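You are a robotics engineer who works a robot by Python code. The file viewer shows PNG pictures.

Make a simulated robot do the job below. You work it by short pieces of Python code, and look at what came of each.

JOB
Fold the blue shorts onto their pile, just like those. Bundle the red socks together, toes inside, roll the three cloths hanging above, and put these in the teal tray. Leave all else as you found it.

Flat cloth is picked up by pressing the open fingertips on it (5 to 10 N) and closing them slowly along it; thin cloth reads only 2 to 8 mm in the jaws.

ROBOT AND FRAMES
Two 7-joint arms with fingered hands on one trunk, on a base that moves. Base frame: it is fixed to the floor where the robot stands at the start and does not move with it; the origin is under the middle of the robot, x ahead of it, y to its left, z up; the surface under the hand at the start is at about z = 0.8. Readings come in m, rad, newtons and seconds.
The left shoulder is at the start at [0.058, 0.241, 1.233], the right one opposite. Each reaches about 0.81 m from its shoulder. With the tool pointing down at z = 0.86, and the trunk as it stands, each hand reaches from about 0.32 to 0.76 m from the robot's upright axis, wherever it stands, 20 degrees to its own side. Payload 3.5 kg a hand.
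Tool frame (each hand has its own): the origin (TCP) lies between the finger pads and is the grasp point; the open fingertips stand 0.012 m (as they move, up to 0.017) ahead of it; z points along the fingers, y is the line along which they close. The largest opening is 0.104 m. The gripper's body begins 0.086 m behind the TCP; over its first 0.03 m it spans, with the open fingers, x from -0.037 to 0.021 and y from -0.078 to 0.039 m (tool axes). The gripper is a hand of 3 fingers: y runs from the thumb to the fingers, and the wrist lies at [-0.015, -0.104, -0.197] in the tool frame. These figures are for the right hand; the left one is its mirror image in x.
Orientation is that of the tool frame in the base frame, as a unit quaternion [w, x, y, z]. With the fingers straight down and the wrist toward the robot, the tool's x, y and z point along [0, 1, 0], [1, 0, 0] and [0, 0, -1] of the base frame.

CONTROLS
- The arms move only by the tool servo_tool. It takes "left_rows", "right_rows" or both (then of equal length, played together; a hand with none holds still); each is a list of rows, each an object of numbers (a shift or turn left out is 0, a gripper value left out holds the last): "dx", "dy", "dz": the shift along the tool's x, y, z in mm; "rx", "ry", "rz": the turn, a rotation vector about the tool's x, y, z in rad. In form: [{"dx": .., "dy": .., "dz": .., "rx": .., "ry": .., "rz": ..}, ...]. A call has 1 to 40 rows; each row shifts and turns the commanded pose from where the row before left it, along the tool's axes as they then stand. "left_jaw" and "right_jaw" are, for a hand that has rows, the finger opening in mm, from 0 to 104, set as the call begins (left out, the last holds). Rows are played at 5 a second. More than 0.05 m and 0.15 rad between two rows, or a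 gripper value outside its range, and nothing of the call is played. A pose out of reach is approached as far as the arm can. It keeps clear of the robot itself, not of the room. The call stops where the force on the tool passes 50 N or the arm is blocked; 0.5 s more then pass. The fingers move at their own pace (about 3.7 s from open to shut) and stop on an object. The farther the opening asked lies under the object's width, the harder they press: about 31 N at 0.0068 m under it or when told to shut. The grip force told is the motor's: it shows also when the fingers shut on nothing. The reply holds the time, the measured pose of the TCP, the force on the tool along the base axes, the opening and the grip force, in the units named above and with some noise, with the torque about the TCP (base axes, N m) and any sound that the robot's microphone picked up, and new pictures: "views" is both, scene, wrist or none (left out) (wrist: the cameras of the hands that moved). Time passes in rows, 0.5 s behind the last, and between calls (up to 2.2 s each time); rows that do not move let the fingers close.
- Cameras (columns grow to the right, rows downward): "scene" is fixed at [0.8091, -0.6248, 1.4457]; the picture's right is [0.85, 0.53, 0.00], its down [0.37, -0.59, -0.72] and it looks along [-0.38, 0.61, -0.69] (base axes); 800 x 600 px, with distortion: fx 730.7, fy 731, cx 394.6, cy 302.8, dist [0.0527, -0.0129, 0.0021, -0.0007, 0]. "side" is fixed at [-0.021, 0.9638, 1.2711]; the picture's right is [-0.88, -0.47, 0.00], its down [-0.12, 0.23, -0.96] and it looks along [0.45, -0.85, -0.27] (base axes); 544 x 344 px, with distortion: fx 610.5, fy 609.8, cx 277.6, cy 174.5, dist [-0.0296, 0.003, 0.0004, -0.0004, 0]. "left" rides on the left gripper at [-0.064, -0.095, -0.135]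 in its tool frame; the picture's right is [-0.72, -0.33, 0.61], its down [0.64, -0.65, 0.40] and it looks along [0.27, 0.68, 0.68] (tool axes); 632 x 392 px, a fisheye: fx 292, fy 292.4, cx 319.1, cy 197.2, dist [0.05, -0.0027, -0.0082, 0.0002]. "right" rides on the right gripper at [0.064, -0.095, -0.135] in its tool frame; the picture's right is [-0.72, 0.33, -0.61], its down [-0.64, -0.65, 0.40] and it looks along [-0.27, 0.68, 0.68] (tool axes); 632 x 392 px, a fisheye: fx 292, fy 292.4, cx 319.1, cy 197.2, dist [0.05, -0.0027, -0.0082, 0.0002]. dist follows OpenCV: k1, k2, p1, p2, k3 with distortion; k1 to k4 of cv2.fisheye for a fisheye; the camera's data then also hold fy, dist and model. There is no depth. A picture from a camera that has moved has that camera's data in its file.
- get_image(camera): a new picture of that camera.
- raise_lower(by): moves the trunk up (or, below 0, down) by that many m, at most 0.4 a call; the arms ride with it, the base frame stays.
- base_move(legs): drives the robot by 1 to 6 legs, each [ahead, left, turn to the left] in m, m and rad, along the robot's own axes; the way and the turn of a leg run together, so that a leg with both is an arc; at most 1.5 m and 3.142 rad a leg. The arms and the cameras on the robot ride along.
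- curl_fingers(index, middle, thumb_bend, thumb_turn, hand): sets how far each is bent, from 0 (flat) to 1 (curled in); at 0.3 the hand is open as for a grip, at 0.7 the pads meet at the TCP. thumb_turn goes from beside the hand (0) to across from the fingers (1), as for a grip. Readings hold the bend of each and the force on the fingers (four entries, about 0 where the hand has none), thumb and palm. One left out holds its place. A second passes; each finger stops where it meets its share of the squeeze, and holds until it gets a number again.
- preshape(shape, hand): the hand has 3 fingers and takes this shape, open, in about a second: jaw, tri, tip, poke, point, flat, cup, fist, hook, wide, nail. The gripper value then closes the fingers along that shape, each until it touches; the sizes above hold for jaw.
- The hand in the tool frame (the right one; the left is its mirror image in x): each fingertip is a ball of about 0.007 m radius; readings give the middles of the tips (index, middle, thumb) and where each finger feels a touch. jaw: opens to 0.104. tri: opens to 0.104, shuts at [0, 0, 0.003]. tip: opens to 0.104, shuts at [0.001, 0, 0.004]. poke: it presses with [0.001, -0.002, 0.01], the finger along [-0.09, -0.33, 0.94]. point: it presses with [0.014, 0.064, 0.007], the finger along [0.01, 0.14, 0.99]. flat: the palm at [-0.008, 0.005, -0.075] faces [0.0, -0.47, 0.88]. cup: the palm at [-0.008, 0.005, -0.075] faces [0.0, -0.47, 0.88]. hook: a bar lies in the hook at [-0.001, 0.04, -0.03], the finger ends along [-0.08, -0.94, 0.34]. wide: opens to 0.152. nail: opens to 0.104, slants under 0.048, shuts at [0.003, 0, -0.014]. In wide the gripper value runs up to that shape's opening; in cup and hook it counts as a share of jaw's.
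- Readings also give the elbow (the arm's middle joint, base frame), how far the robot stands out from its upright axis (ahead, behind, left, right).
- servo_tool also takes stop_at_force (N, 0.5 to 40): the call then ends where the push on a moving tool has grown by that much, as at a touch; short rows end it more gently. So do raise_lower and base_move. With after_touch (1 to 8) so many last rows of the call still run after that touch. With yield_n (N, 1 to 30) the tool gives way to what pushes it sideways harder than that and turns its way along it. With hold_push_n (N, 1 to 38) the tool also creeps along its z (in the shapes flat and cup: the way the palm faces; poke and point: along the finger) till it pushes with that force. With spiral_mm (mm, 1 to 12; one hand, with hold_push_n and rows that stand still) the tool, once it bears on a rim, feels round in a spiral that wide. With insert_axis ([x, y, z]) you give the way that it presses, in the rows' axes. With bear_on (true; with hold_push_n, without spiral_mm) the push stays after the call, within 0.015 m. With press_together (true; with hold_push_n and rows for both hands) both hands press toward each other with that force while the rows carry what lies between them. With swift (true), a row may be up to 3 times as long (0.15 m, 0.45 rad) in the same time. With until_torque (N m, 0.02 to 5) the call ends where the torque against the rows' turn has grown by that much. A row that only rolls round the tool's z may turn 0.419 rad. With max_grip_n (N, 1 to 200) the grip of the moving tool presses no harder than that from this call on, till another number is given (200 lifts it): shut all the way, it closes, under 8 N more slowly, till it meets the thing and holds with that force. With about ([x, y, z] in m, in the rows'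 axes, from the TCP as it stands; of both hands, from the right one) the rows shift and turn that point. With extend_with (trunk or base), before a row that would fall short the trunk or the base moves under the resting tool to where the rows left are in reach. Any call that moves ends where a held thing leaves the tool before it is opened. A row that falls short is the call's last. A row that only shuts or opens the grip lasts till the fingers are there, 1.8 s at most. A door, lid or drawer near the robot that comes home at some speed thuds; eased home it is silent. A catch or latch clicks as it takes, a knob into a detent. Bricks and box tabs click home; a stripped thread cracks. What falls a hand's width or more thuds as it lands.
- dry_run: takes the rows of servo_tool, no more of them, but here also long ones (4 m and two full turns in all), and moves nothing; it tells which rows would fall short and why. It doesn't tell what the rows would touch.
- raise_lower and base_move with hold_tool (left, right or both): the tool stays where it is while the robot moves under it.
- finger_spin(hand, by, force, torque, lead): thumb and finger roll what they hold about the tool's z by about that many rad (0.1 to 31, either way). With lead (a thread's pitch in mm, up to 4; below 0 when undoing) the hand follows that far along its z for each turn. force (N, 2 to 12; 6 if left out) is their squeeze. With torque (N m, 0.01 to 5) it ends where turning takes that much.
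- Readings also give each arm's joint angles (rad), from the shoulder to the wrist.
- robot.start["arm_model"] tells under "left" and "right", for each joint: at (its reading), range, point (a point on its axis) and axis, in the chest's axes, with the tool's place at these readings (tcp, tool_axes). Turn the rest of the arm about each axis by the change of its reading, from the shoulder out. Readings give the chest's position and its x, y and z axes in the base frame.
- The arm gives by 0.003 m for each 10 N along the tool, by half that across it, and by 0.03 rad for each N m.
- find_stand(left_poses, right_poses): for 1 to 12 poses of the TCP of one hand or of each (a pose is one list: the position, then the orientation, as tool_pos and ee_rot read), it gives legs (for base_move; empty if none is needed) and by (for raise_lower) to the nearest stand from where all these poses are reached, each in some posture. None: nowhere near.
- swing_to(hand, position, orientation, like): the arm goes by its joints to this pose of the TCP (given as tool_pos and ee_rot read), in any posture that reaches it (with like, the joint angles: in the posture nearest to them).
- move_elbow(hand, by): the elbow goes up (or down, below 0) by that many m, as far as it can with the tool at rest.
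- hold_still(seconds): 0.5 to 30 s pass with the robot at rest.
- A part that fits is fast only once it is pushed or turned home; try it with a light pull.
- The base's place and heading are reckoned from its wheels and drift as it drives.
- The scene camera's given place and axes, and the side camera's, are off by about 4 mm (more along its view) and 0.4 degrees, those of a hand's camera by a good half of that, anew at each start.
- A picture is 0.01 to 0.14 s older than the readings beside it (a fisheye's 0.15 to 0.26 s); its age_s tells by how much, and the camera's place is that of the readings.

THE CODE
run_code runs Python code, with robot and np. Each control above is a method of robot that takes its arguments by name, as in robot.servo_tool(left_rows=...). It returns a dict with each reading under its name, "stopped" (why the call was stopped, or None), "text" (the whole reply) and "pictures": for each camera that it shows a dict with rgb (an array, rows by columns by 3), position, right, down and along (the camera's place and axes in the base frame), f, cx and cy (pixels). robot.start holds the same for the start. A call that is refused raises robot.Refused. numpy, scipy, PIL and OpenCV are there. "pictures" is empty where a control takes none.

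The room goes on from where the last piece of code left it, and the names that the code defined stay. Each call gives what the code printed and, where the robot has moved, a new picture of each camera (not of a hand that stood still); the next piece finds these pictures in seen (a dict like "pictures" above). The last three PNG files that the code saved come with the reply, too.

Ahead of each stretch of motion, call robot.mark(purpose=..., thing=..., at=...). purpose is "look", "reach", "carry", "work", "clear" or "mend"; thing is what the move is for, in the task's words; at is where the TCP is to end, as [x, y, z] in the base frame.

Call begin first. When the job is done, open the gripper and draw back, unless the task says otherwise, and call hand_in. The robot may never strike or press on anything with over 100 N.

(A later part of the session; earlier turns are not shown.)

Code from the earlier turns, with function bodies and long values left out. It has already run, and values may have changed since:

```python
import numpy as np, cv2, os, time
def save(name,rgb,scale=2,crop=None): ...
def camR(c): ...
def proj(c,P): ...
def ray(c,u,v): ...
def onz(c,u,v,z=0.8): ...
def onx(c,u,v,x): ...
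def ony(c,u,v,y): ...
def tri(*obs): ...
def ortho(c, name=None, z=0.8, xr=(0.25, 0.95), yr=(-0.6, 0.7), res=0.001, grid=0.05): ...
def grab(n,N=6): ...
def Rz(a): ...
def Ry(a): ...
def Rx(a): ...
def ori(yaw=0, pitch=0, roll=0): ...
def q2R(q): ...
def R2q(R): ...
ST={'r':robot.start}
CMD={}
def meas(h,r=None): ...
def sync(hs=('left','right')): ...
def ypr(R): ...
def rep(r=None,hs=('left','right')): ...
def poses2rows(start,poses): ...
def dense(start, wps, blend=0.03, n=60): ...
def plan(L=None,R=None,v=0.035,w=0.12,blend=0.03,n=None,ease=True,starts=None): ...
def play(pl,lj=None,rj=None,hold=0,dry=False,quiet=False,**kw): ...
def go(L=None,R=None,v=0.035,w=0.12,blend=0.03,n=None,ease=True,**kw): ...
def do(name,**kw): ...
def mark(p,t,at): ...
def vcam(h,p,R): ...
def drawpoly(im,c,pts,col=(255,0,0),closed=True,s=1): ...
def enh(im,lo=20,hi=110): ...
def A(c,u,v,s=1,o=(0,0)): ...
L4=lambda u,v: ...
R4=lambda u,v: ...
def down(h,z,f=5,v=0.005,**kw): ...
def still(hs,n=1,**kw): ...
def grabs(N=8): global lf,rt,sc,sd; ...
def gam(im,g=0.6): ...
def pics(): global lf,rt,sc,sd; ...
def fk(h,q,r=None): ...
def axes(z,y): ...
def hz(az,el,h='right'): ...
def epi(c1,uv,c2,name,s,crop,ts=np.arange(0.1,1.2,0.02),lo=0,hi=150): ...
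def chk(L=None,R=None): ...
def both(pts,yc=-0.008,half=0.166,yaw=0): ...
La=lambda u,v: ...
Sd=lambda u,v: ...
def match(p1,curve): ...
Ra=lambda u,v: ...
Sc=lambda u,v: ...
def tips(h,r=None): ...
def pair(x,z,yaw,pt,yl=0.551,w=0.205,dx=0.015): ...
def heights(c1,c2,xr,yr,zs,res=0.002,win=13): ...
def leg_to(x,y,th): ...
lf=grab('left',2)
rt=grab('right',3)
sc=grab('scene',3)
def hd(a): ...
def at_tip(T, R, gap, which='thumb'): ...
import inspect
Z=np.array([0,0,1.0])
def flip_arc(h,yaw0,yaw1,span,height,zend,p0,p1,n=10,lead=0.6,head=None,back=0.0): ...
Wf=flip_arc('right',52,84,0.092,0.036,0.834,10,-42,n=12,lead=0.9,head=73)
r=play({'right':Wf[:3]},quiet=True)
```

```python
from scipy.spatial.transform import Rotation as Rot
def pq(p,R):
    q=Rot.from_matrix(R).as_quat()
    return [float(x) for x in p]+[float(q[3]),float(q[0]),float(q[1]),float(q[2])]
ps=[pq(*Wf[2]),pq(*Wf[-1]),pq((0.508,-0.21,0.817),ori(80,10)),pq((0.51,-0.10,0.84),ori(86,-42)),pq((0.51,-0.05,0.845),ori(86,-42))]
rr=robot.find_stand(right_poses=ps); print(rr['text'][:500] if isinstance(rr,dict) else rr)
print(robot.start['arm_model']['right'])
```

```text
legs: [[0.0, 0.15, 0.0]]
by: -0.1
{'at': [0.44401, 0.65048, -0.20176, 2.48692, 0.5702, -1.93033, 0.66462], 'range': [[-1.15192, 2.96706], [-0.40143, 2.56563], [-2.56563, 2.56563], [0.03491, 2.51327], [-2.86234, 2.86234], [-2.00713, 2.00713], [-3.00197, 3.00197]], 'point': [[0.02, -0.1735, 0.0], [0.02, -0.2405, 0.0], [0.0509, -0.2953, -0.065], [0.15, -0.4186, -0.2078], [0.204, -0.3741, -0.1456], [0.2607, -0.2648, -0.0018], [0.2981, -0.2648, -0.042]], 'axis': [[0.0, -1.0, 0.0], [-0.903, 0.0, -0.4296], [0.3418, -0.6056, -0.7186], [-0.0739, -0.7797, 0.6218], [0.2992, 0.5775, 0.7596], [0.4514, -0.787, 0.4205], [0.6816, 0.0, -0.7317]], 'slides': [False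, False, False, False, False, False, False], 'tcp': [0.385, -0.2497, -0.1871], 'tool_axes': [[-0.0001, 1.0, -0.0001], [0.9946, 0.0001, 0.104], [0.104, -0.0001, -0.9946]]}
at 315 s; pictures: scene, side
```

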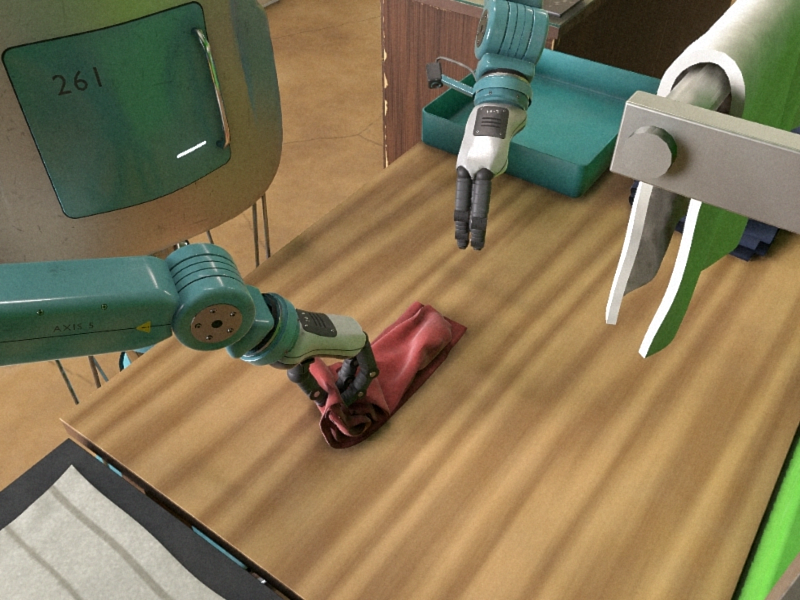

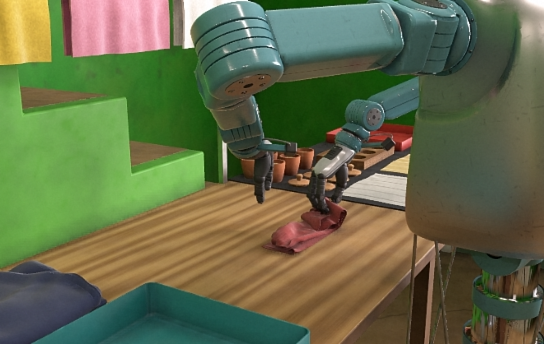

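```python
from scipy.optimize import least_squares
AM=robot.start['arm_model']
def fkc(h,q):
    m=AM[h]; Rm=np.eye(3); t=np.zeros(3); pts=[]
    for i in range(7):
        a=np.array(m['axis'][i],float); a/=np.linalg.norm(a); p=np.array(m['point'][i],float)
        pts.append(Rm@p+t)
        Ri=Rot.from_rotvec(a*(q[i]-m['at'][i])).as_matrix()
        t=Rm@(p-Ri@p)+t; Rm=Rm@Ri
    return Rm@np.array(m['tcp'])+t, Rm@np.array(m['tool_axes']).T, pts
def chest(bx,by,th,dz=0.0,bow=0.1055,ahead=0.0366):
    Rz=Rot.from_euler('z',th).as_matrix(); Rc=Rz@Rot.from_euler('y',bow).as_matrix()
    return np.array([bx,by,1.2347+dz])+Rz@np.array([ahead,0,0]),Rc
def ik(h,p,R,ch,q0,wq=0.002):
    c,Rc=ch; pl_=Rc.T@(np.array(p)-c); Rl=Rc.T@R
    lo,hi=np.array(AM[h]['range']).T
    def f(q):
        t,Rt,_=fkc(h,q)
        return np.r_[t-pl_,0.2*Rot.from_matrix(Rt@Rl.T).as_rotvec(),wq*(q-q0)]
    s=least_squares(f,np.clip(q0,lo+0.021,hi-0.021),bounds=(lo+0.02,hi-0.02))
    e=np.linalg.norm(s.fun[:6]); m=np.minimum(s.x-lo,hi-s.x)
    return s.x,e,m.min(),int(m.argmin())+1
r=ST['r']; q=np.array(r['right_joint angles'])
ch=(np.array(r['chest position']),np.array(r['chest axes']).T)
t,Rt,_=fkc('right',q); print(ch[0]+ch[1]@t, r['right_tool_pos'], chest(0.0805,-0.132,-0.368)[0], ch[0])
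seq=[Wf[2],Wf[6],Wf[-1],((0.508,-0.21,0.817),ori(80,10)),((0.51,-0.10,0.84),ori(86,-42)),((0.51,-0.145,0.817),ori(86,10)),((0.51,-0.04,0.845),ori(86,-42))]
for st in [(0.095,-0.125,0.17),(0.10,-0.11,0.3),(0.10,-0.10,0.45),(0.10,-0.02,0.0),(0.10,-0.03,0.2)]:
    ch=chest(*st); qq=q.copy(); out=[]
    for p,R in seq:
        qq,e,m,j=ik('right',p,R,ch,qq); out.append('%.0fmm j%d %.2f'%(e*1000,j,m))
    print(st,out)
```

```text
[ 0.4838 -0.2411  0.8393] [0.4833, -0.2413, 0.8387] [ 0.1146 -0.1452  1.2347] [ 0.115  -0.145   1.2342]
(0.095, -0.125, 0.17) ['0mm j4 0.32', '0mm j4 0.62', '0mm j6 0.59', '0mm j4 0.64', '0mm j2 0.51', '0mm j4 0.73', '0mm j2 0.29']
(0.1, -0.11, 0.3) ['0mm j4 0.21', '0mm j4 0.44', '0mm j6 0.62', '0mm j4 0.52', '0mm j3 0.67', '0mm j4 0.59', '0mm j2 0.50']
(0.1, -0.1, 0.45) ['0mm j4 0.14', '0mm j4 0.30', '0mm j4 0.56', '0mm j3 0.23', '0mm j3 0.33', '0mm j3 0.47', '0mm j3 0.51']
(0.1, -0.02, 0.0) ['0mm j4 0.47', '0mm j4 0.64', '0mm j3 0.65', '0mm j4 0.82', '0mm j2 0.62', '0mm j4 0.84', '0mm j2 0.44']
(0.1, -0.03, 0.2) ['0mm j4 0.32', '0mm j4 0.45', '0mm j4 0.68', '0mm j4 0.65', '0mm j6 0.62', '0mm j4 0.66', '0mm j6 0.58']
at 315 s; pictures: none, as the robot has not moved
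```

```python
lg=leg_to(0.095,-0.125,0.12); print(lg)
r=do('base_move',legs=[lg],hold_tool='right')
sync(); print(r['robot x, y, heading'], CMD['right'][0], Wf[2][0])
rr=play({'right':Wf[3:]},dry=True,quiet=True); print(rr['text'][:200])
if 'every row' in rr['text']:
    r=play({'right':Wf[3:]})
    print(tips('right'))
pics()
save('a.png', sc['rgb'],6,(260,290,440,450))
```

```text
[0.013658010479111282, 0.00882697556340721, 0.488]
[0.0932, -0.1248, 0.109] [ 0.4809 -0.248   0.8384] [ 0.4842 -0.2396  0.8426]
dry 9 every row is in reach
right fingertips at the last pose, as now bent (base frame): [[0.502, -0.158, 0.823], [0.519, -0.16, 0.824], [0.505, -0.172, 0.838]]
every row is in reach
right fingertips at the last pose, as now bent (base frame): [[0.502, -0.158, 0.823], [0.519, -0.16, 0.824], [0.505, -0.172, 0.838]]
t 322.3 stopped: None
  right [ 0.5072 -0.1641  0.834 ] ypr [ 84.1 -41.9  -0. ] err [0.  0.4 0. ] F [-1.5, -1.3, 2.6] gap 0.0085 grip 14.8 ff [0.0, 0.0, 0.0, 0.0, 0.1, 0.0] q [ 1.39  0.23 -1.79  1.49  1.3  -1.35 -0.03]
   ["right joints allow a turn about the tool's z of: [2.269, -1.047]"]
[[ 0.5025 -0.157   0.8231]
 [ 0.5196 -0.1596  0.8254]
 [ 0.5046 -0.1739  0.8386]]
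at 323 s; pictures: scene, right, left, side, a.png
```

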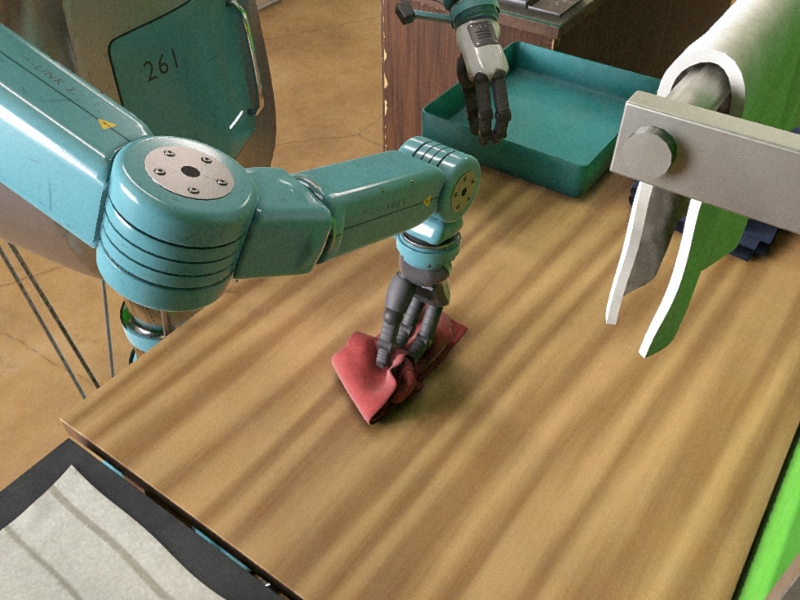

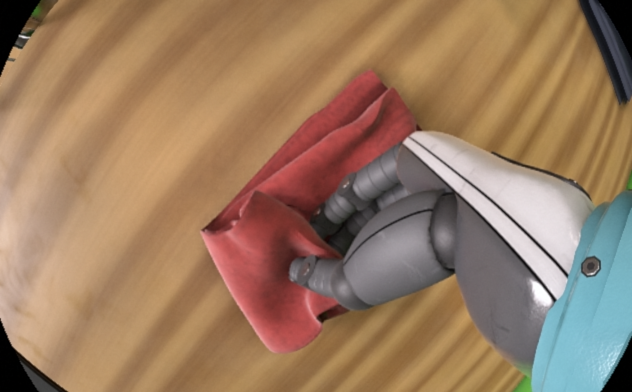

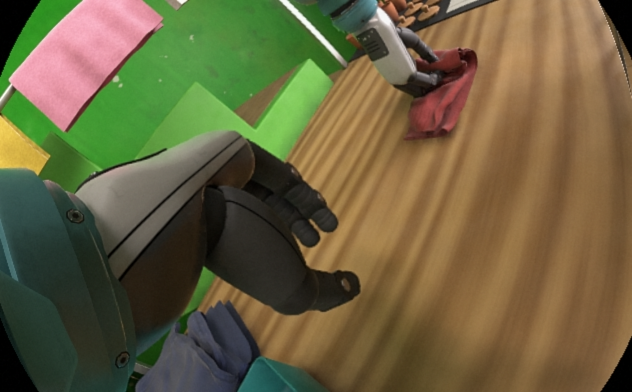

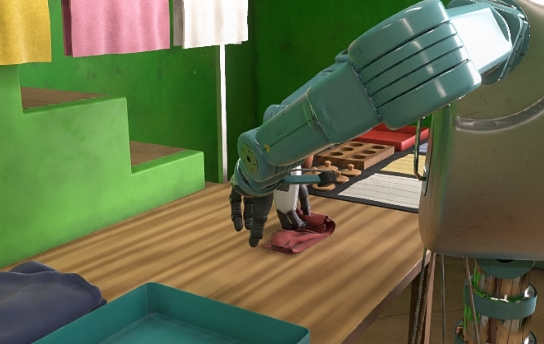

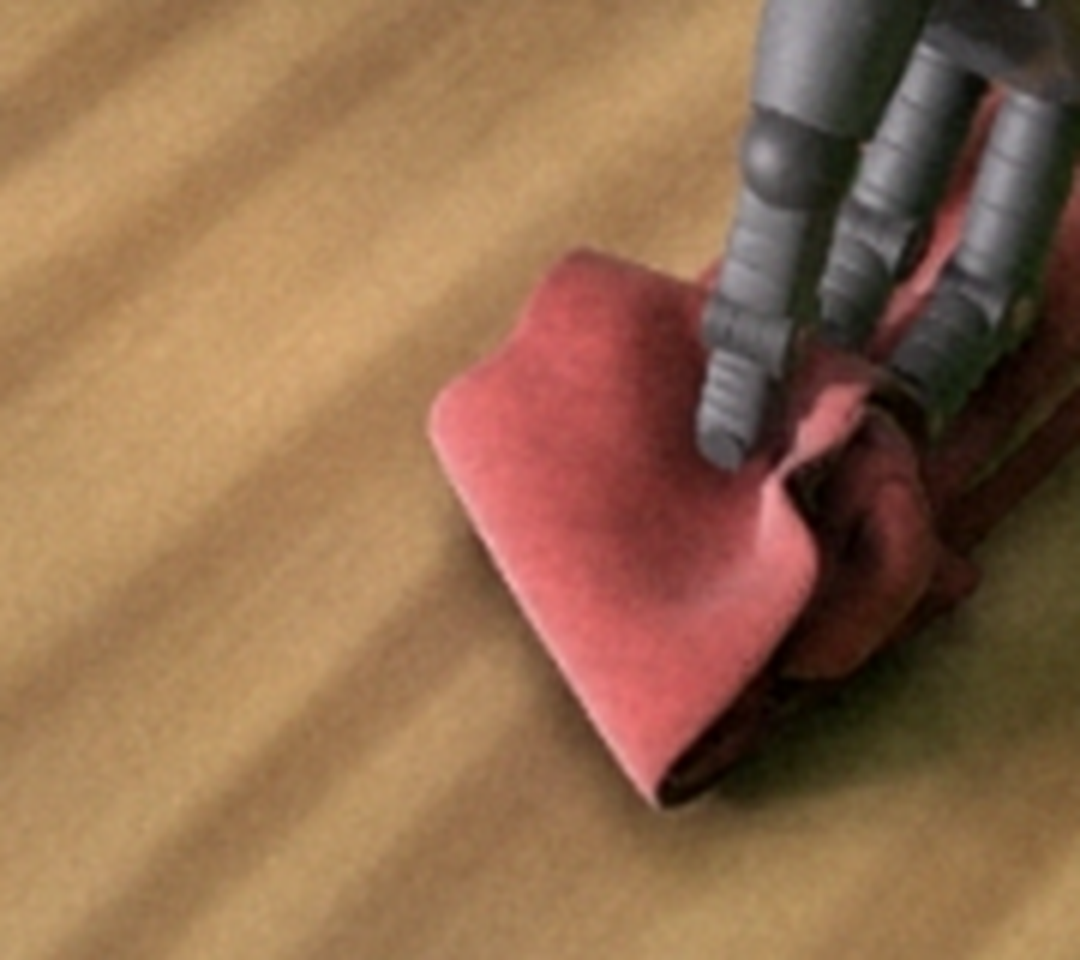

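```python
ortho(sc,'o1.png',z=0.812,xr=(0.42,0.60),yr=(-0.28,-0.02),res=0.0003,grid=0.02)
ortho(rt,'o2.png',z=0.812,xr=(0.42,0.60),yr=(-0.28,-0.02),res=0.0003,grid=0.02)
save('b.png', lf['rgb'],6,(380,20,500,150))
```

```text
at 323 s; pictures: o1.png, o2.png, b.png
```

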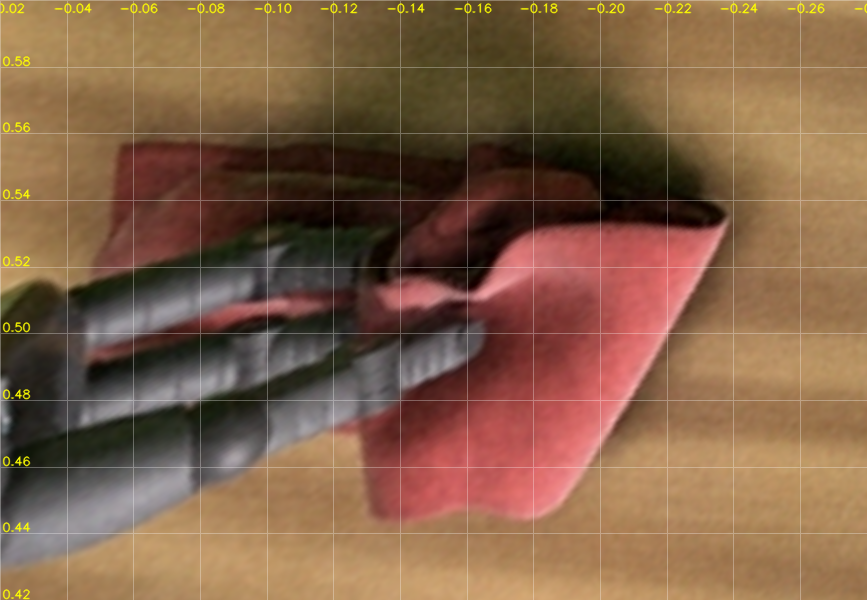

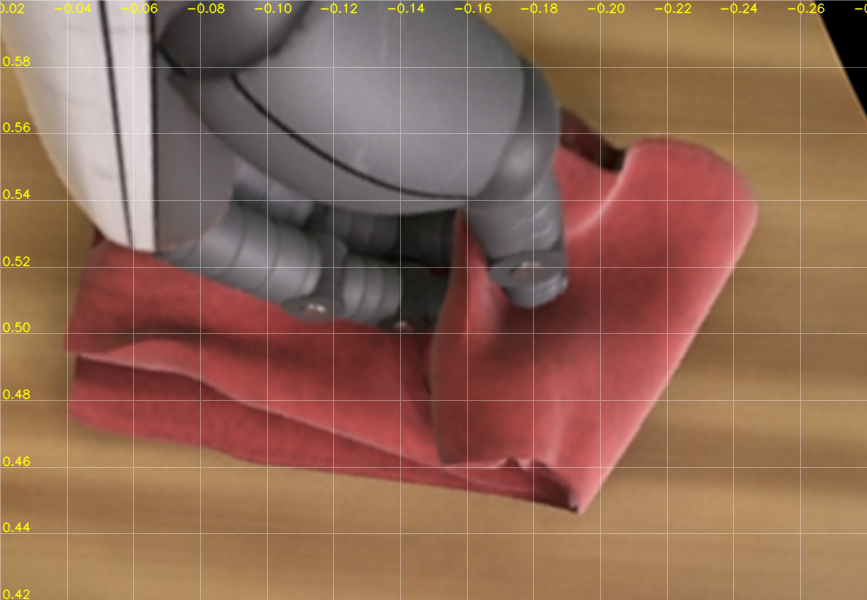

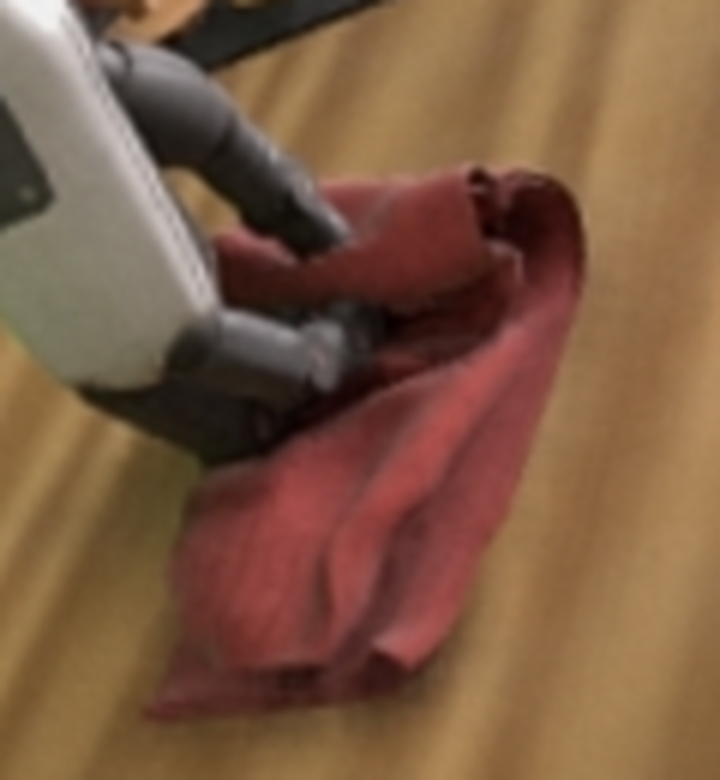

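```python
u=hd(84)
Fp=tips('right')[:2].mean(0)
W=[]
spec=[(0.000,0.000,0.022,-40),(0.001,0.000,0.023,-37),(0.003,0.001,0.026,-34),(0.008,0.002,0.030,-30),(0.015,0.004,0.035,-26),(0.023,0.008,0.040,-21),(0.030,0.016,0.045,-16),(0.033,0.028,0.050,-11),(0.028,0.042,0.052,-6),(0.012,0.052,0.054,-2)]
for i,(s,dz,g,pt) in enumerate(spec):
    R=ori(84-max(0,i-6)*2,pt)
    W.append(at_tip(Fp+u*s+Z*dz,R,g,'finger'))
uu=hd(68); F0=np.array([0.497,-0.219,0])
R1=ori(68,10)
ph=at_tip(F0-0.022*uu+Z*0.8095,R1,0.055,'thumb')[0]+Z*0.05
for s in (0.33,0.66,0.9,1.0):
    W.append((W[9][0]*(1-s)+ph*s+Z*0.006*np.sin(np.pi*s),ori(78-10*s,-2+12*s)))
for p,R in W: print(p)
mark('reach','red socks',ph)
rr=play({'right':W},dry=True,quiet=True); print(rr['text'][:60])
r=play({'right':W},rj=41)
print(tips('right'))
pics()
save('a.png', sc['rgb'],6,(260,290,440,450))
ortho(sc,'o1.png',z=0.812,xr=(0.42,0.60),yr=(-0.28,-0.02),res=0.0003,grid=0.02)
ortho(rt,'o2.png',z=0.812,xr=(0.42,0.60),yr=(-0.28,-0.02),res=0.0003,grid=0.02)
```

```text
[ 0.5098 -0.1702  0.8388]
[ 0.5098 -0.1703  0.8385]
[ 0.5098 -0.1703  0.8396]
[ 0.5101 -0.168   0.8405]
[ 0.5104 -0.1642  0.8424]
[ 0.5109 -0.1597  0.8454]
[ 0.5113 -0.1562  0.8519]
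[ 0.5102 -0.1564  0.8619]
[ 0.5083 -0.1629  0.8732]
[ 0.5052 -0.18    0.8809]
[ 0.5039 -0.1892  0.8822]
[ 0.5027 -0.1985  0.8783]
[ 0.5018 -0.2052  0.8721]
[ 0.5014 -0.208   0.869 ]
dry 14 every row is in reach
right fingertips at the last pose, as now bent (base frame): [[0.5, -0.194, 0.867], [0.515, -0.203, 0.868], [0.496, -0.216, 0.864]]
every row is in reach
right fingertips at the last pose, as 
t 325.9 stopped: None
  right [ 0.502  -0.2083  0.8689] ypr [68.   9.9 -0.1] err [ 0.6 -0.3 -0.1] F [-0.1, 0.5, 0.0] gap 0.0414 grip 0.1 ff [0.1, 0.0, 0.0, 0.0, 0.0, 0.0] q [ 1.08  1.02 -1.54  2.08  0.98 -0.49  0.09]
   ["right joints allow a turn about the tool's z of: [1.745, 0.0]"]
[[ 0.5065 -0.1787  0.8698]
 [ 0.5233 -0.1864  0.8699]
 [ 0.4914 -0.2337  0.8605]]
at 326 s; pictures: scene, right, side, a.png, o1.png, o2.png
```

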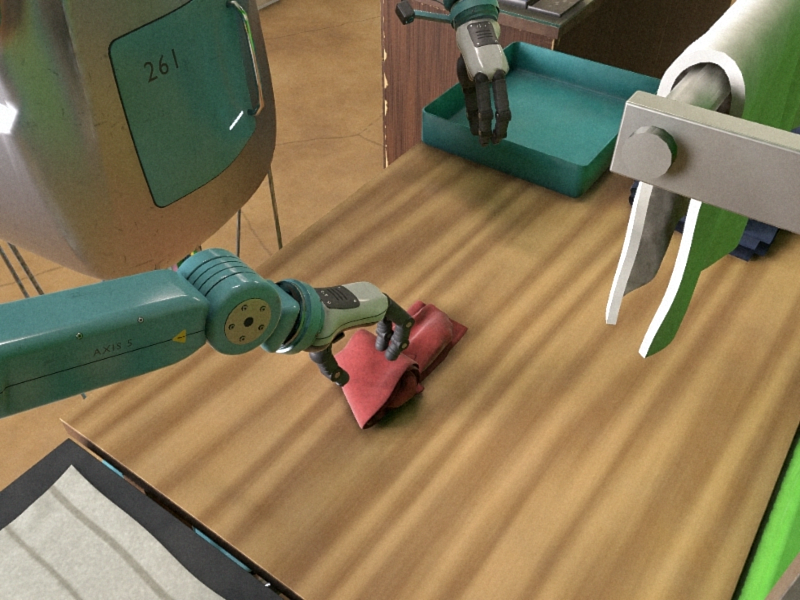

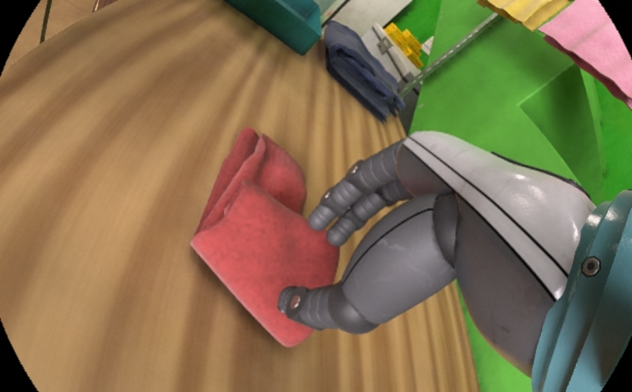

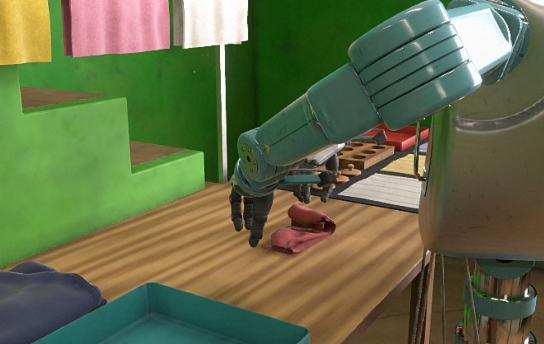

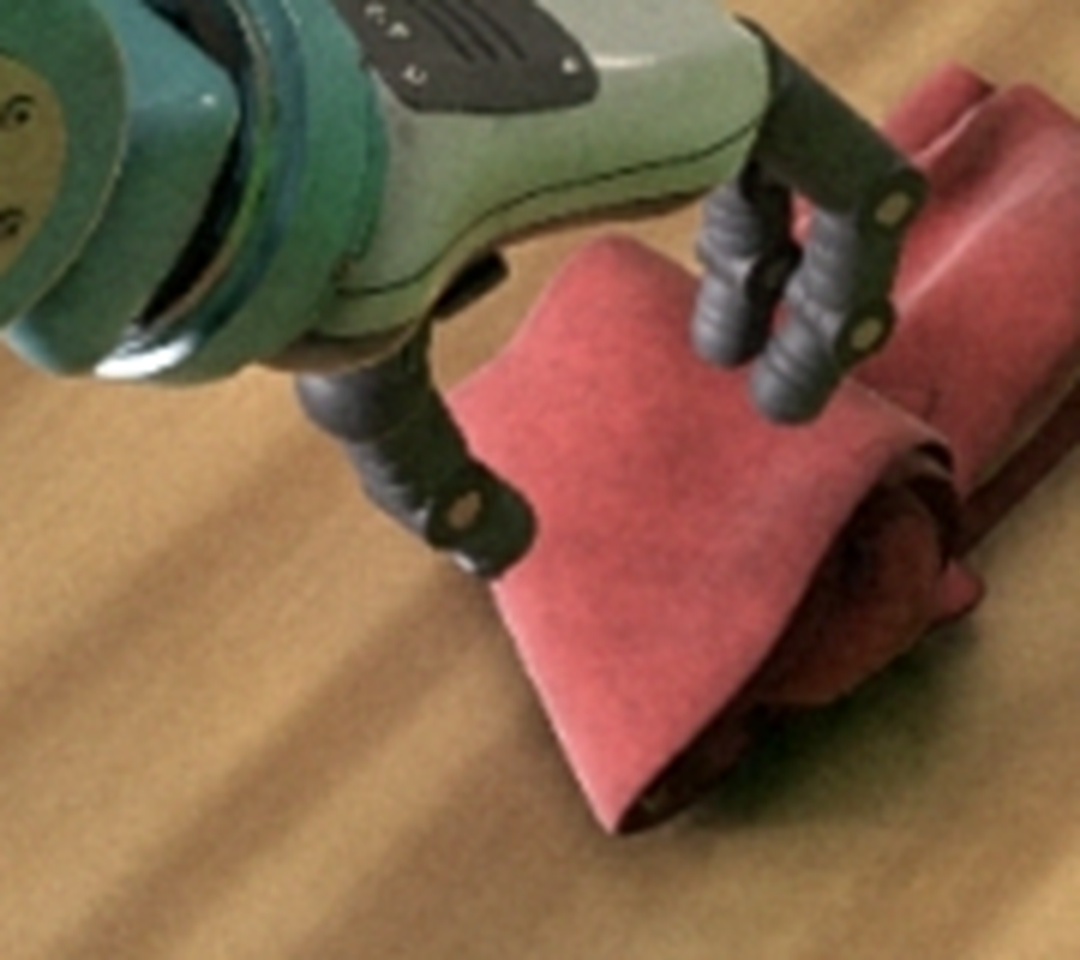

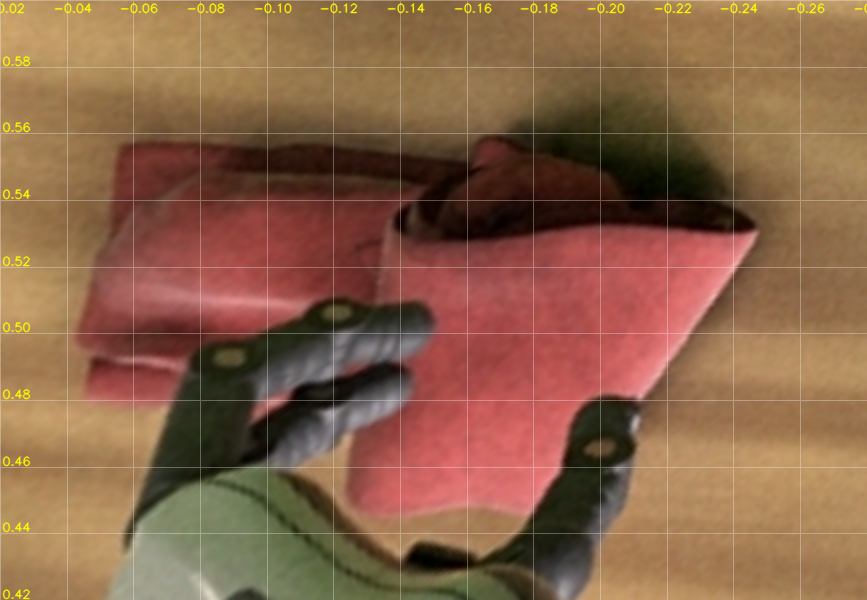

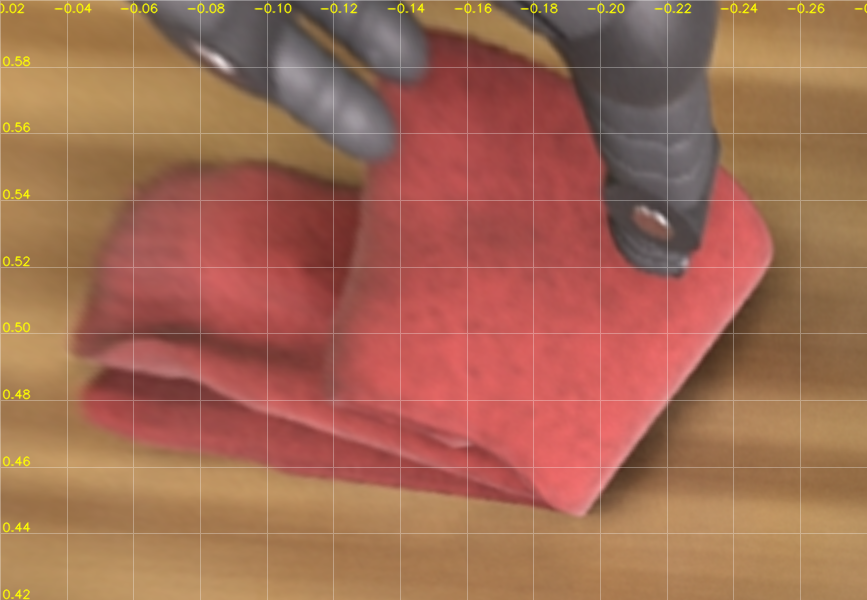

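```python
uu=hd(62); F0=np.array([0.494,-0.227,0])
R1=ori(62,7)
pg=at_tip(F0-0.021*uu+Z*0.8095,R1,0.056,'thumb')[0]
mark('reach','red socks',pg)
pl=plan(R=[(pg+Z*0.02,R1),(pg+Z*0.001,R1)],v=0.012,w=0.08,blend=0.012)
r=play(pl,quiet=True)
r=still('right',2,hold_push_n=6)
print(tips('right'))
pics()
save('a.png', sc['rgb'],6,(260,290,440,450))
```

```text
t 328.1 stopped: None
  right [ 0.5008 -0.2139  0.8236] ypr [61.9  7.7  0. ] err [0.3 0.9 5.3] F [-0.5, 0.3, 7.4] gap 0.04 grip 0.1 ff [0.0, 0.1, 0.0, 0.0, 0.1, 0.0] q [ 0.94  0.97 -1.52  2.02  0.72 -0.5   0.31]
   ["right joints allow a turn about the tool's z of: [2.269, -0.175]"]
[[ 0.5076 -0.1872  0.8233]
 [ 0.5235 -0.1953  0.8229]
 [ 0.4875 -0.2383  0.8163]]
at 328 s; pictures: scene, right, side, a.png
```

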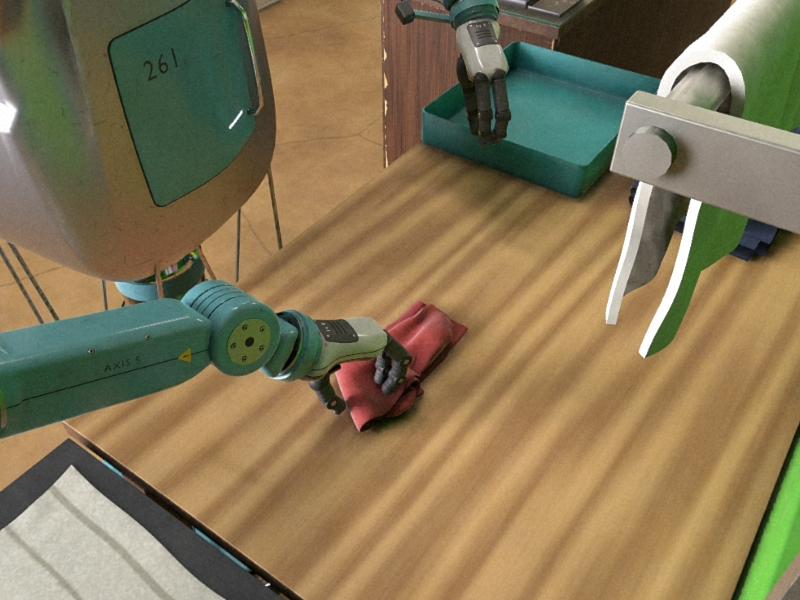

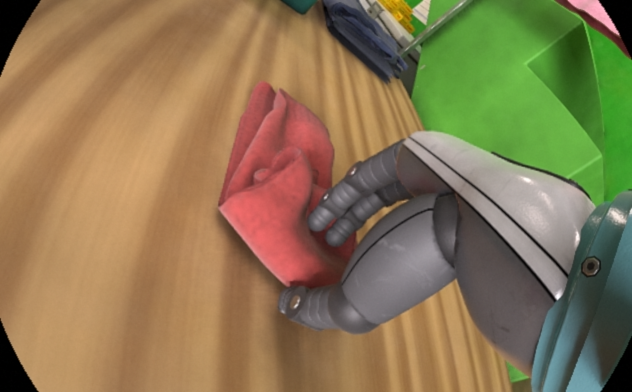

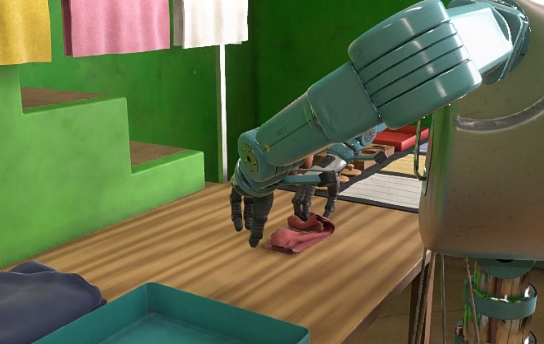

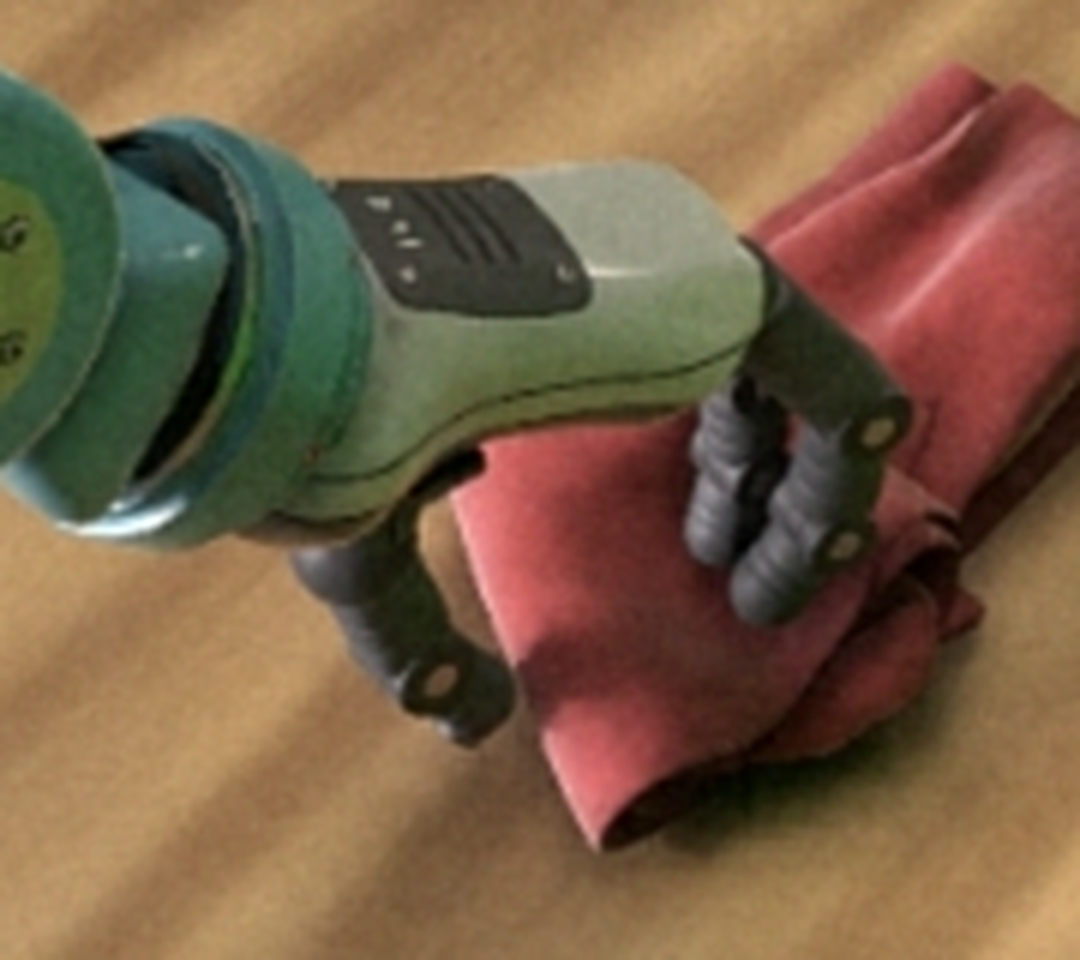

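```python
sync(('right',))
Fp=tips('right')[:2].mean(0)
W=[at_tip(Fp,ori(62,pt),0.054,'finger') for pt in (11,14,16)]
for p,R in W: print(p)
r=play({'right':W},hold_push_n=5,quiet=True)
print(tips('right'))
p0=CMD['right'][0].copy()
W=[(p0+uu*0.001*k,ori(62,16+1.5*k)) for k in range(1,9)]
r=play({'right':W},rj=0,hold_push_n=5,hold=2)
print(tips('right'), r['right_fingertips'])
pics()
save('a.png', sc['rgb'],6,(260,290,440,450))
```

```text
[ 0.4993 -0.2217  0.8199]
[ 0.4994 -0.2215  0.8181]
[ 0.4995 -0.2214  0.817 ]
[[ 0.5075 -0.1958  0.8234]
 [ 0.5219 -0.2038  0.8247]
 [ 0.4863 -0.2457  0.81  ]]
t 331.7 stopped: None
  right [ 0.5029 -0.2163  0.8192] ypr [61.9 28.   0.2] err [ 0.3 -1.  -0.4] F [-0.3, -0.3, 5.0] gap 0.0007 grip 14.7 ff [0.0, 0.1, 0.0, 0.0, 0.1, 0.0] q [ 0.62  1.03 -1.33  1.9   0.52  0.01  0.3 ]
   ["right joints allow a turn about the tool's z of: [1.396, -4.538]"]
[[ 0.5013 -0.2054  0.8187]
 [ 0.5171 -0.2154  0.8171]
 [ 0.4987 -0.2238  0.8119]] [[0.0065, 0.0076, 0.0046], [-0.0121, 0.0056, 0.0053], [0.0001, -0.011, 0.0024]]
at 332 s; pictures: scene, right, side, a.png
```

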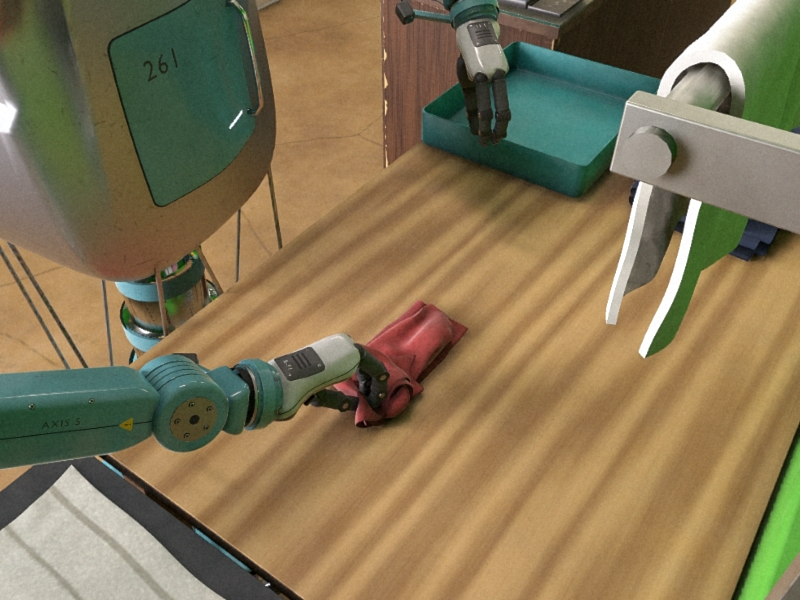

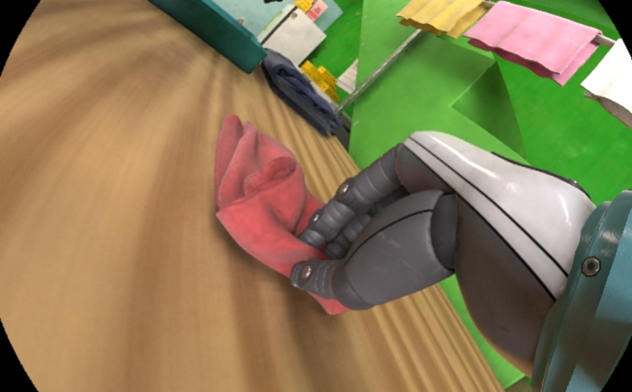

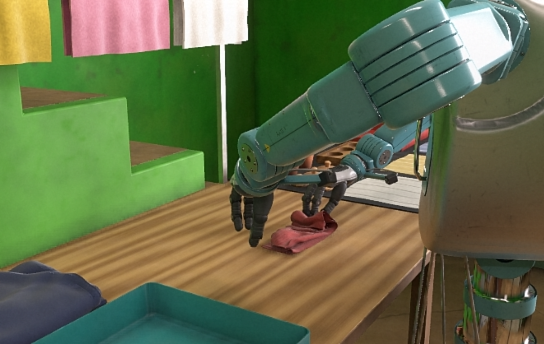

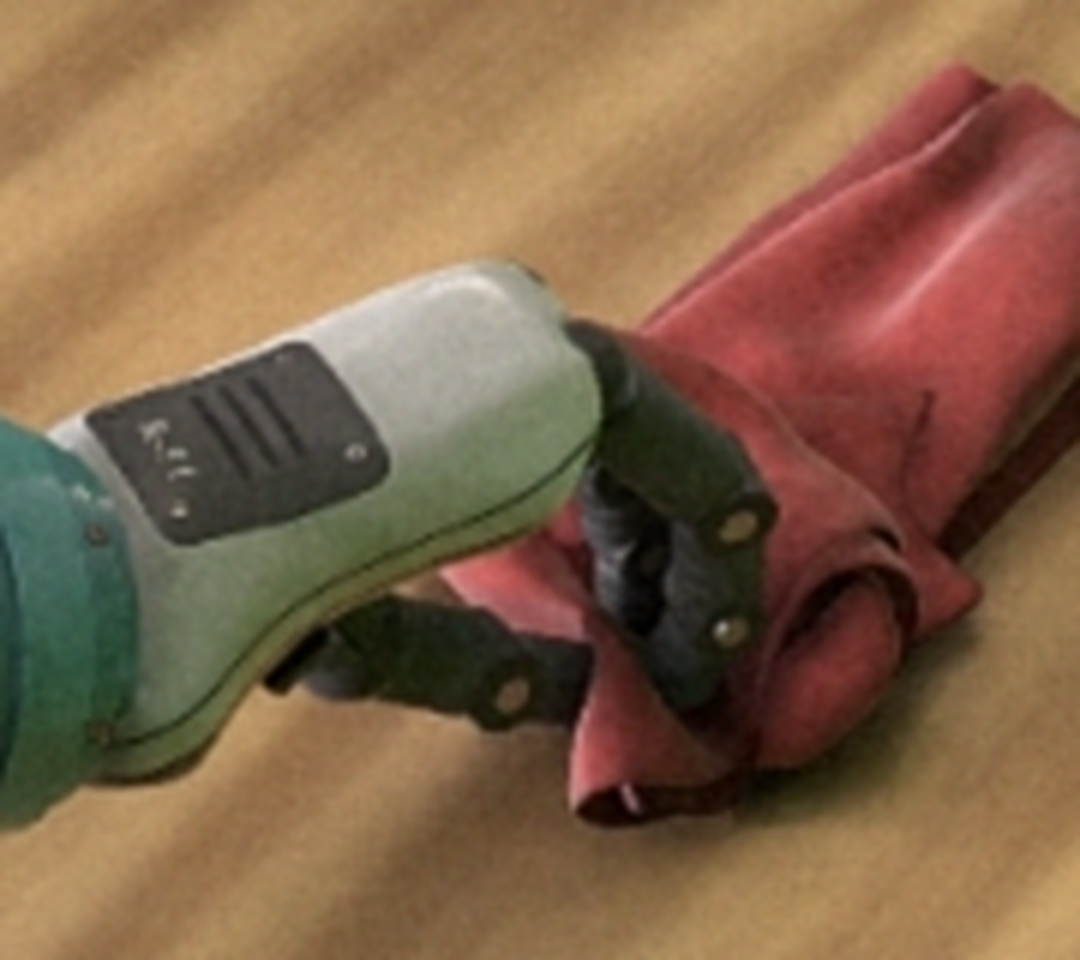

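```python
sync(('right',))
Wf=flip_arc('right',62,86,0.134,0.058,0.838,28,-40,n=14,lead=0.9,head=86)
for p,R in Wf[::3]+[Wf[-1]]: print(p,ypr(R))
mark('work','red socks',Wf[-1][0])
rr=play({'right':Wf},dry=True,quiet=True); print(rr['text'][:200])
if 'every row' in rr['text']:
    r=play({'right':Wf})
    print(tips('right'))
pics()
save('a.png', sc['rgb'],6,(310,260,490,420))
save('b.png', lf['rgb'],6,(380,30,500,160))
ortho(rt,'o2.png',z=0.812,xr=(0.42,0.60),yr=(-0.24,0.02),res=0.0003,grid=0.02)
```

```text
[ 0.503  -0.2146  0.8314] [62.4 26.8  0. ]
[ 0.5047 -0.1911  0.8626] [67.7 11.8  0. ]
[ 0.5076 -0.1495  0.8772] [ 76.  -11.6   0. ]
[ 0.5105 -0.1078  0.8706] [ 83.4 -32.5   0. ]
[ 0.5121 -0.0843  0.8475] [ 86. -40.   0.]
[ 0.5122 -0.0826  0.838 ] [ 86. -40.   0.]
dry 14 every row is in reach
right fingertips at the last pose, as now bent (base frame): [[0.507, -0.079, 0.828], [0.524, -0.082, 0.828], [0.512, -0.093, 0.841]]
every row is in reach
right fingertips at the last pose, as now bent (base frame): [[0.507, -0.079, 0.828], [0.524, -0.082, 0.828], [0.512, -0.093, 0.841]]
t 335.1 stopped: None
  right [ 0.512  -0.0824  0.8361] ypr [ 86.  -40.1  -0.1] err [-0.2  0.2 -1.9] F [-1.7, -0.7, 3.1] gap 0.0004 grip 14.7 ff [0.1, 0.0, 0.0, 0.1, 0.0, 0.1] q [ 1.44 -0.04 -1.87  1.21  1.43 -1.28 -0.09]
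   ["right joints allow a turn about the tool's z of: [1.745, -0.698]"]
[[ 0.5074 -0.0802  0.8293]
 [ 0.524  -0.0826  0.8299]
 [ 0.5112 -0.0923  0.8414]]
at 335 s; pictures: scene, right, side, a.png, b.png, o2.png
```

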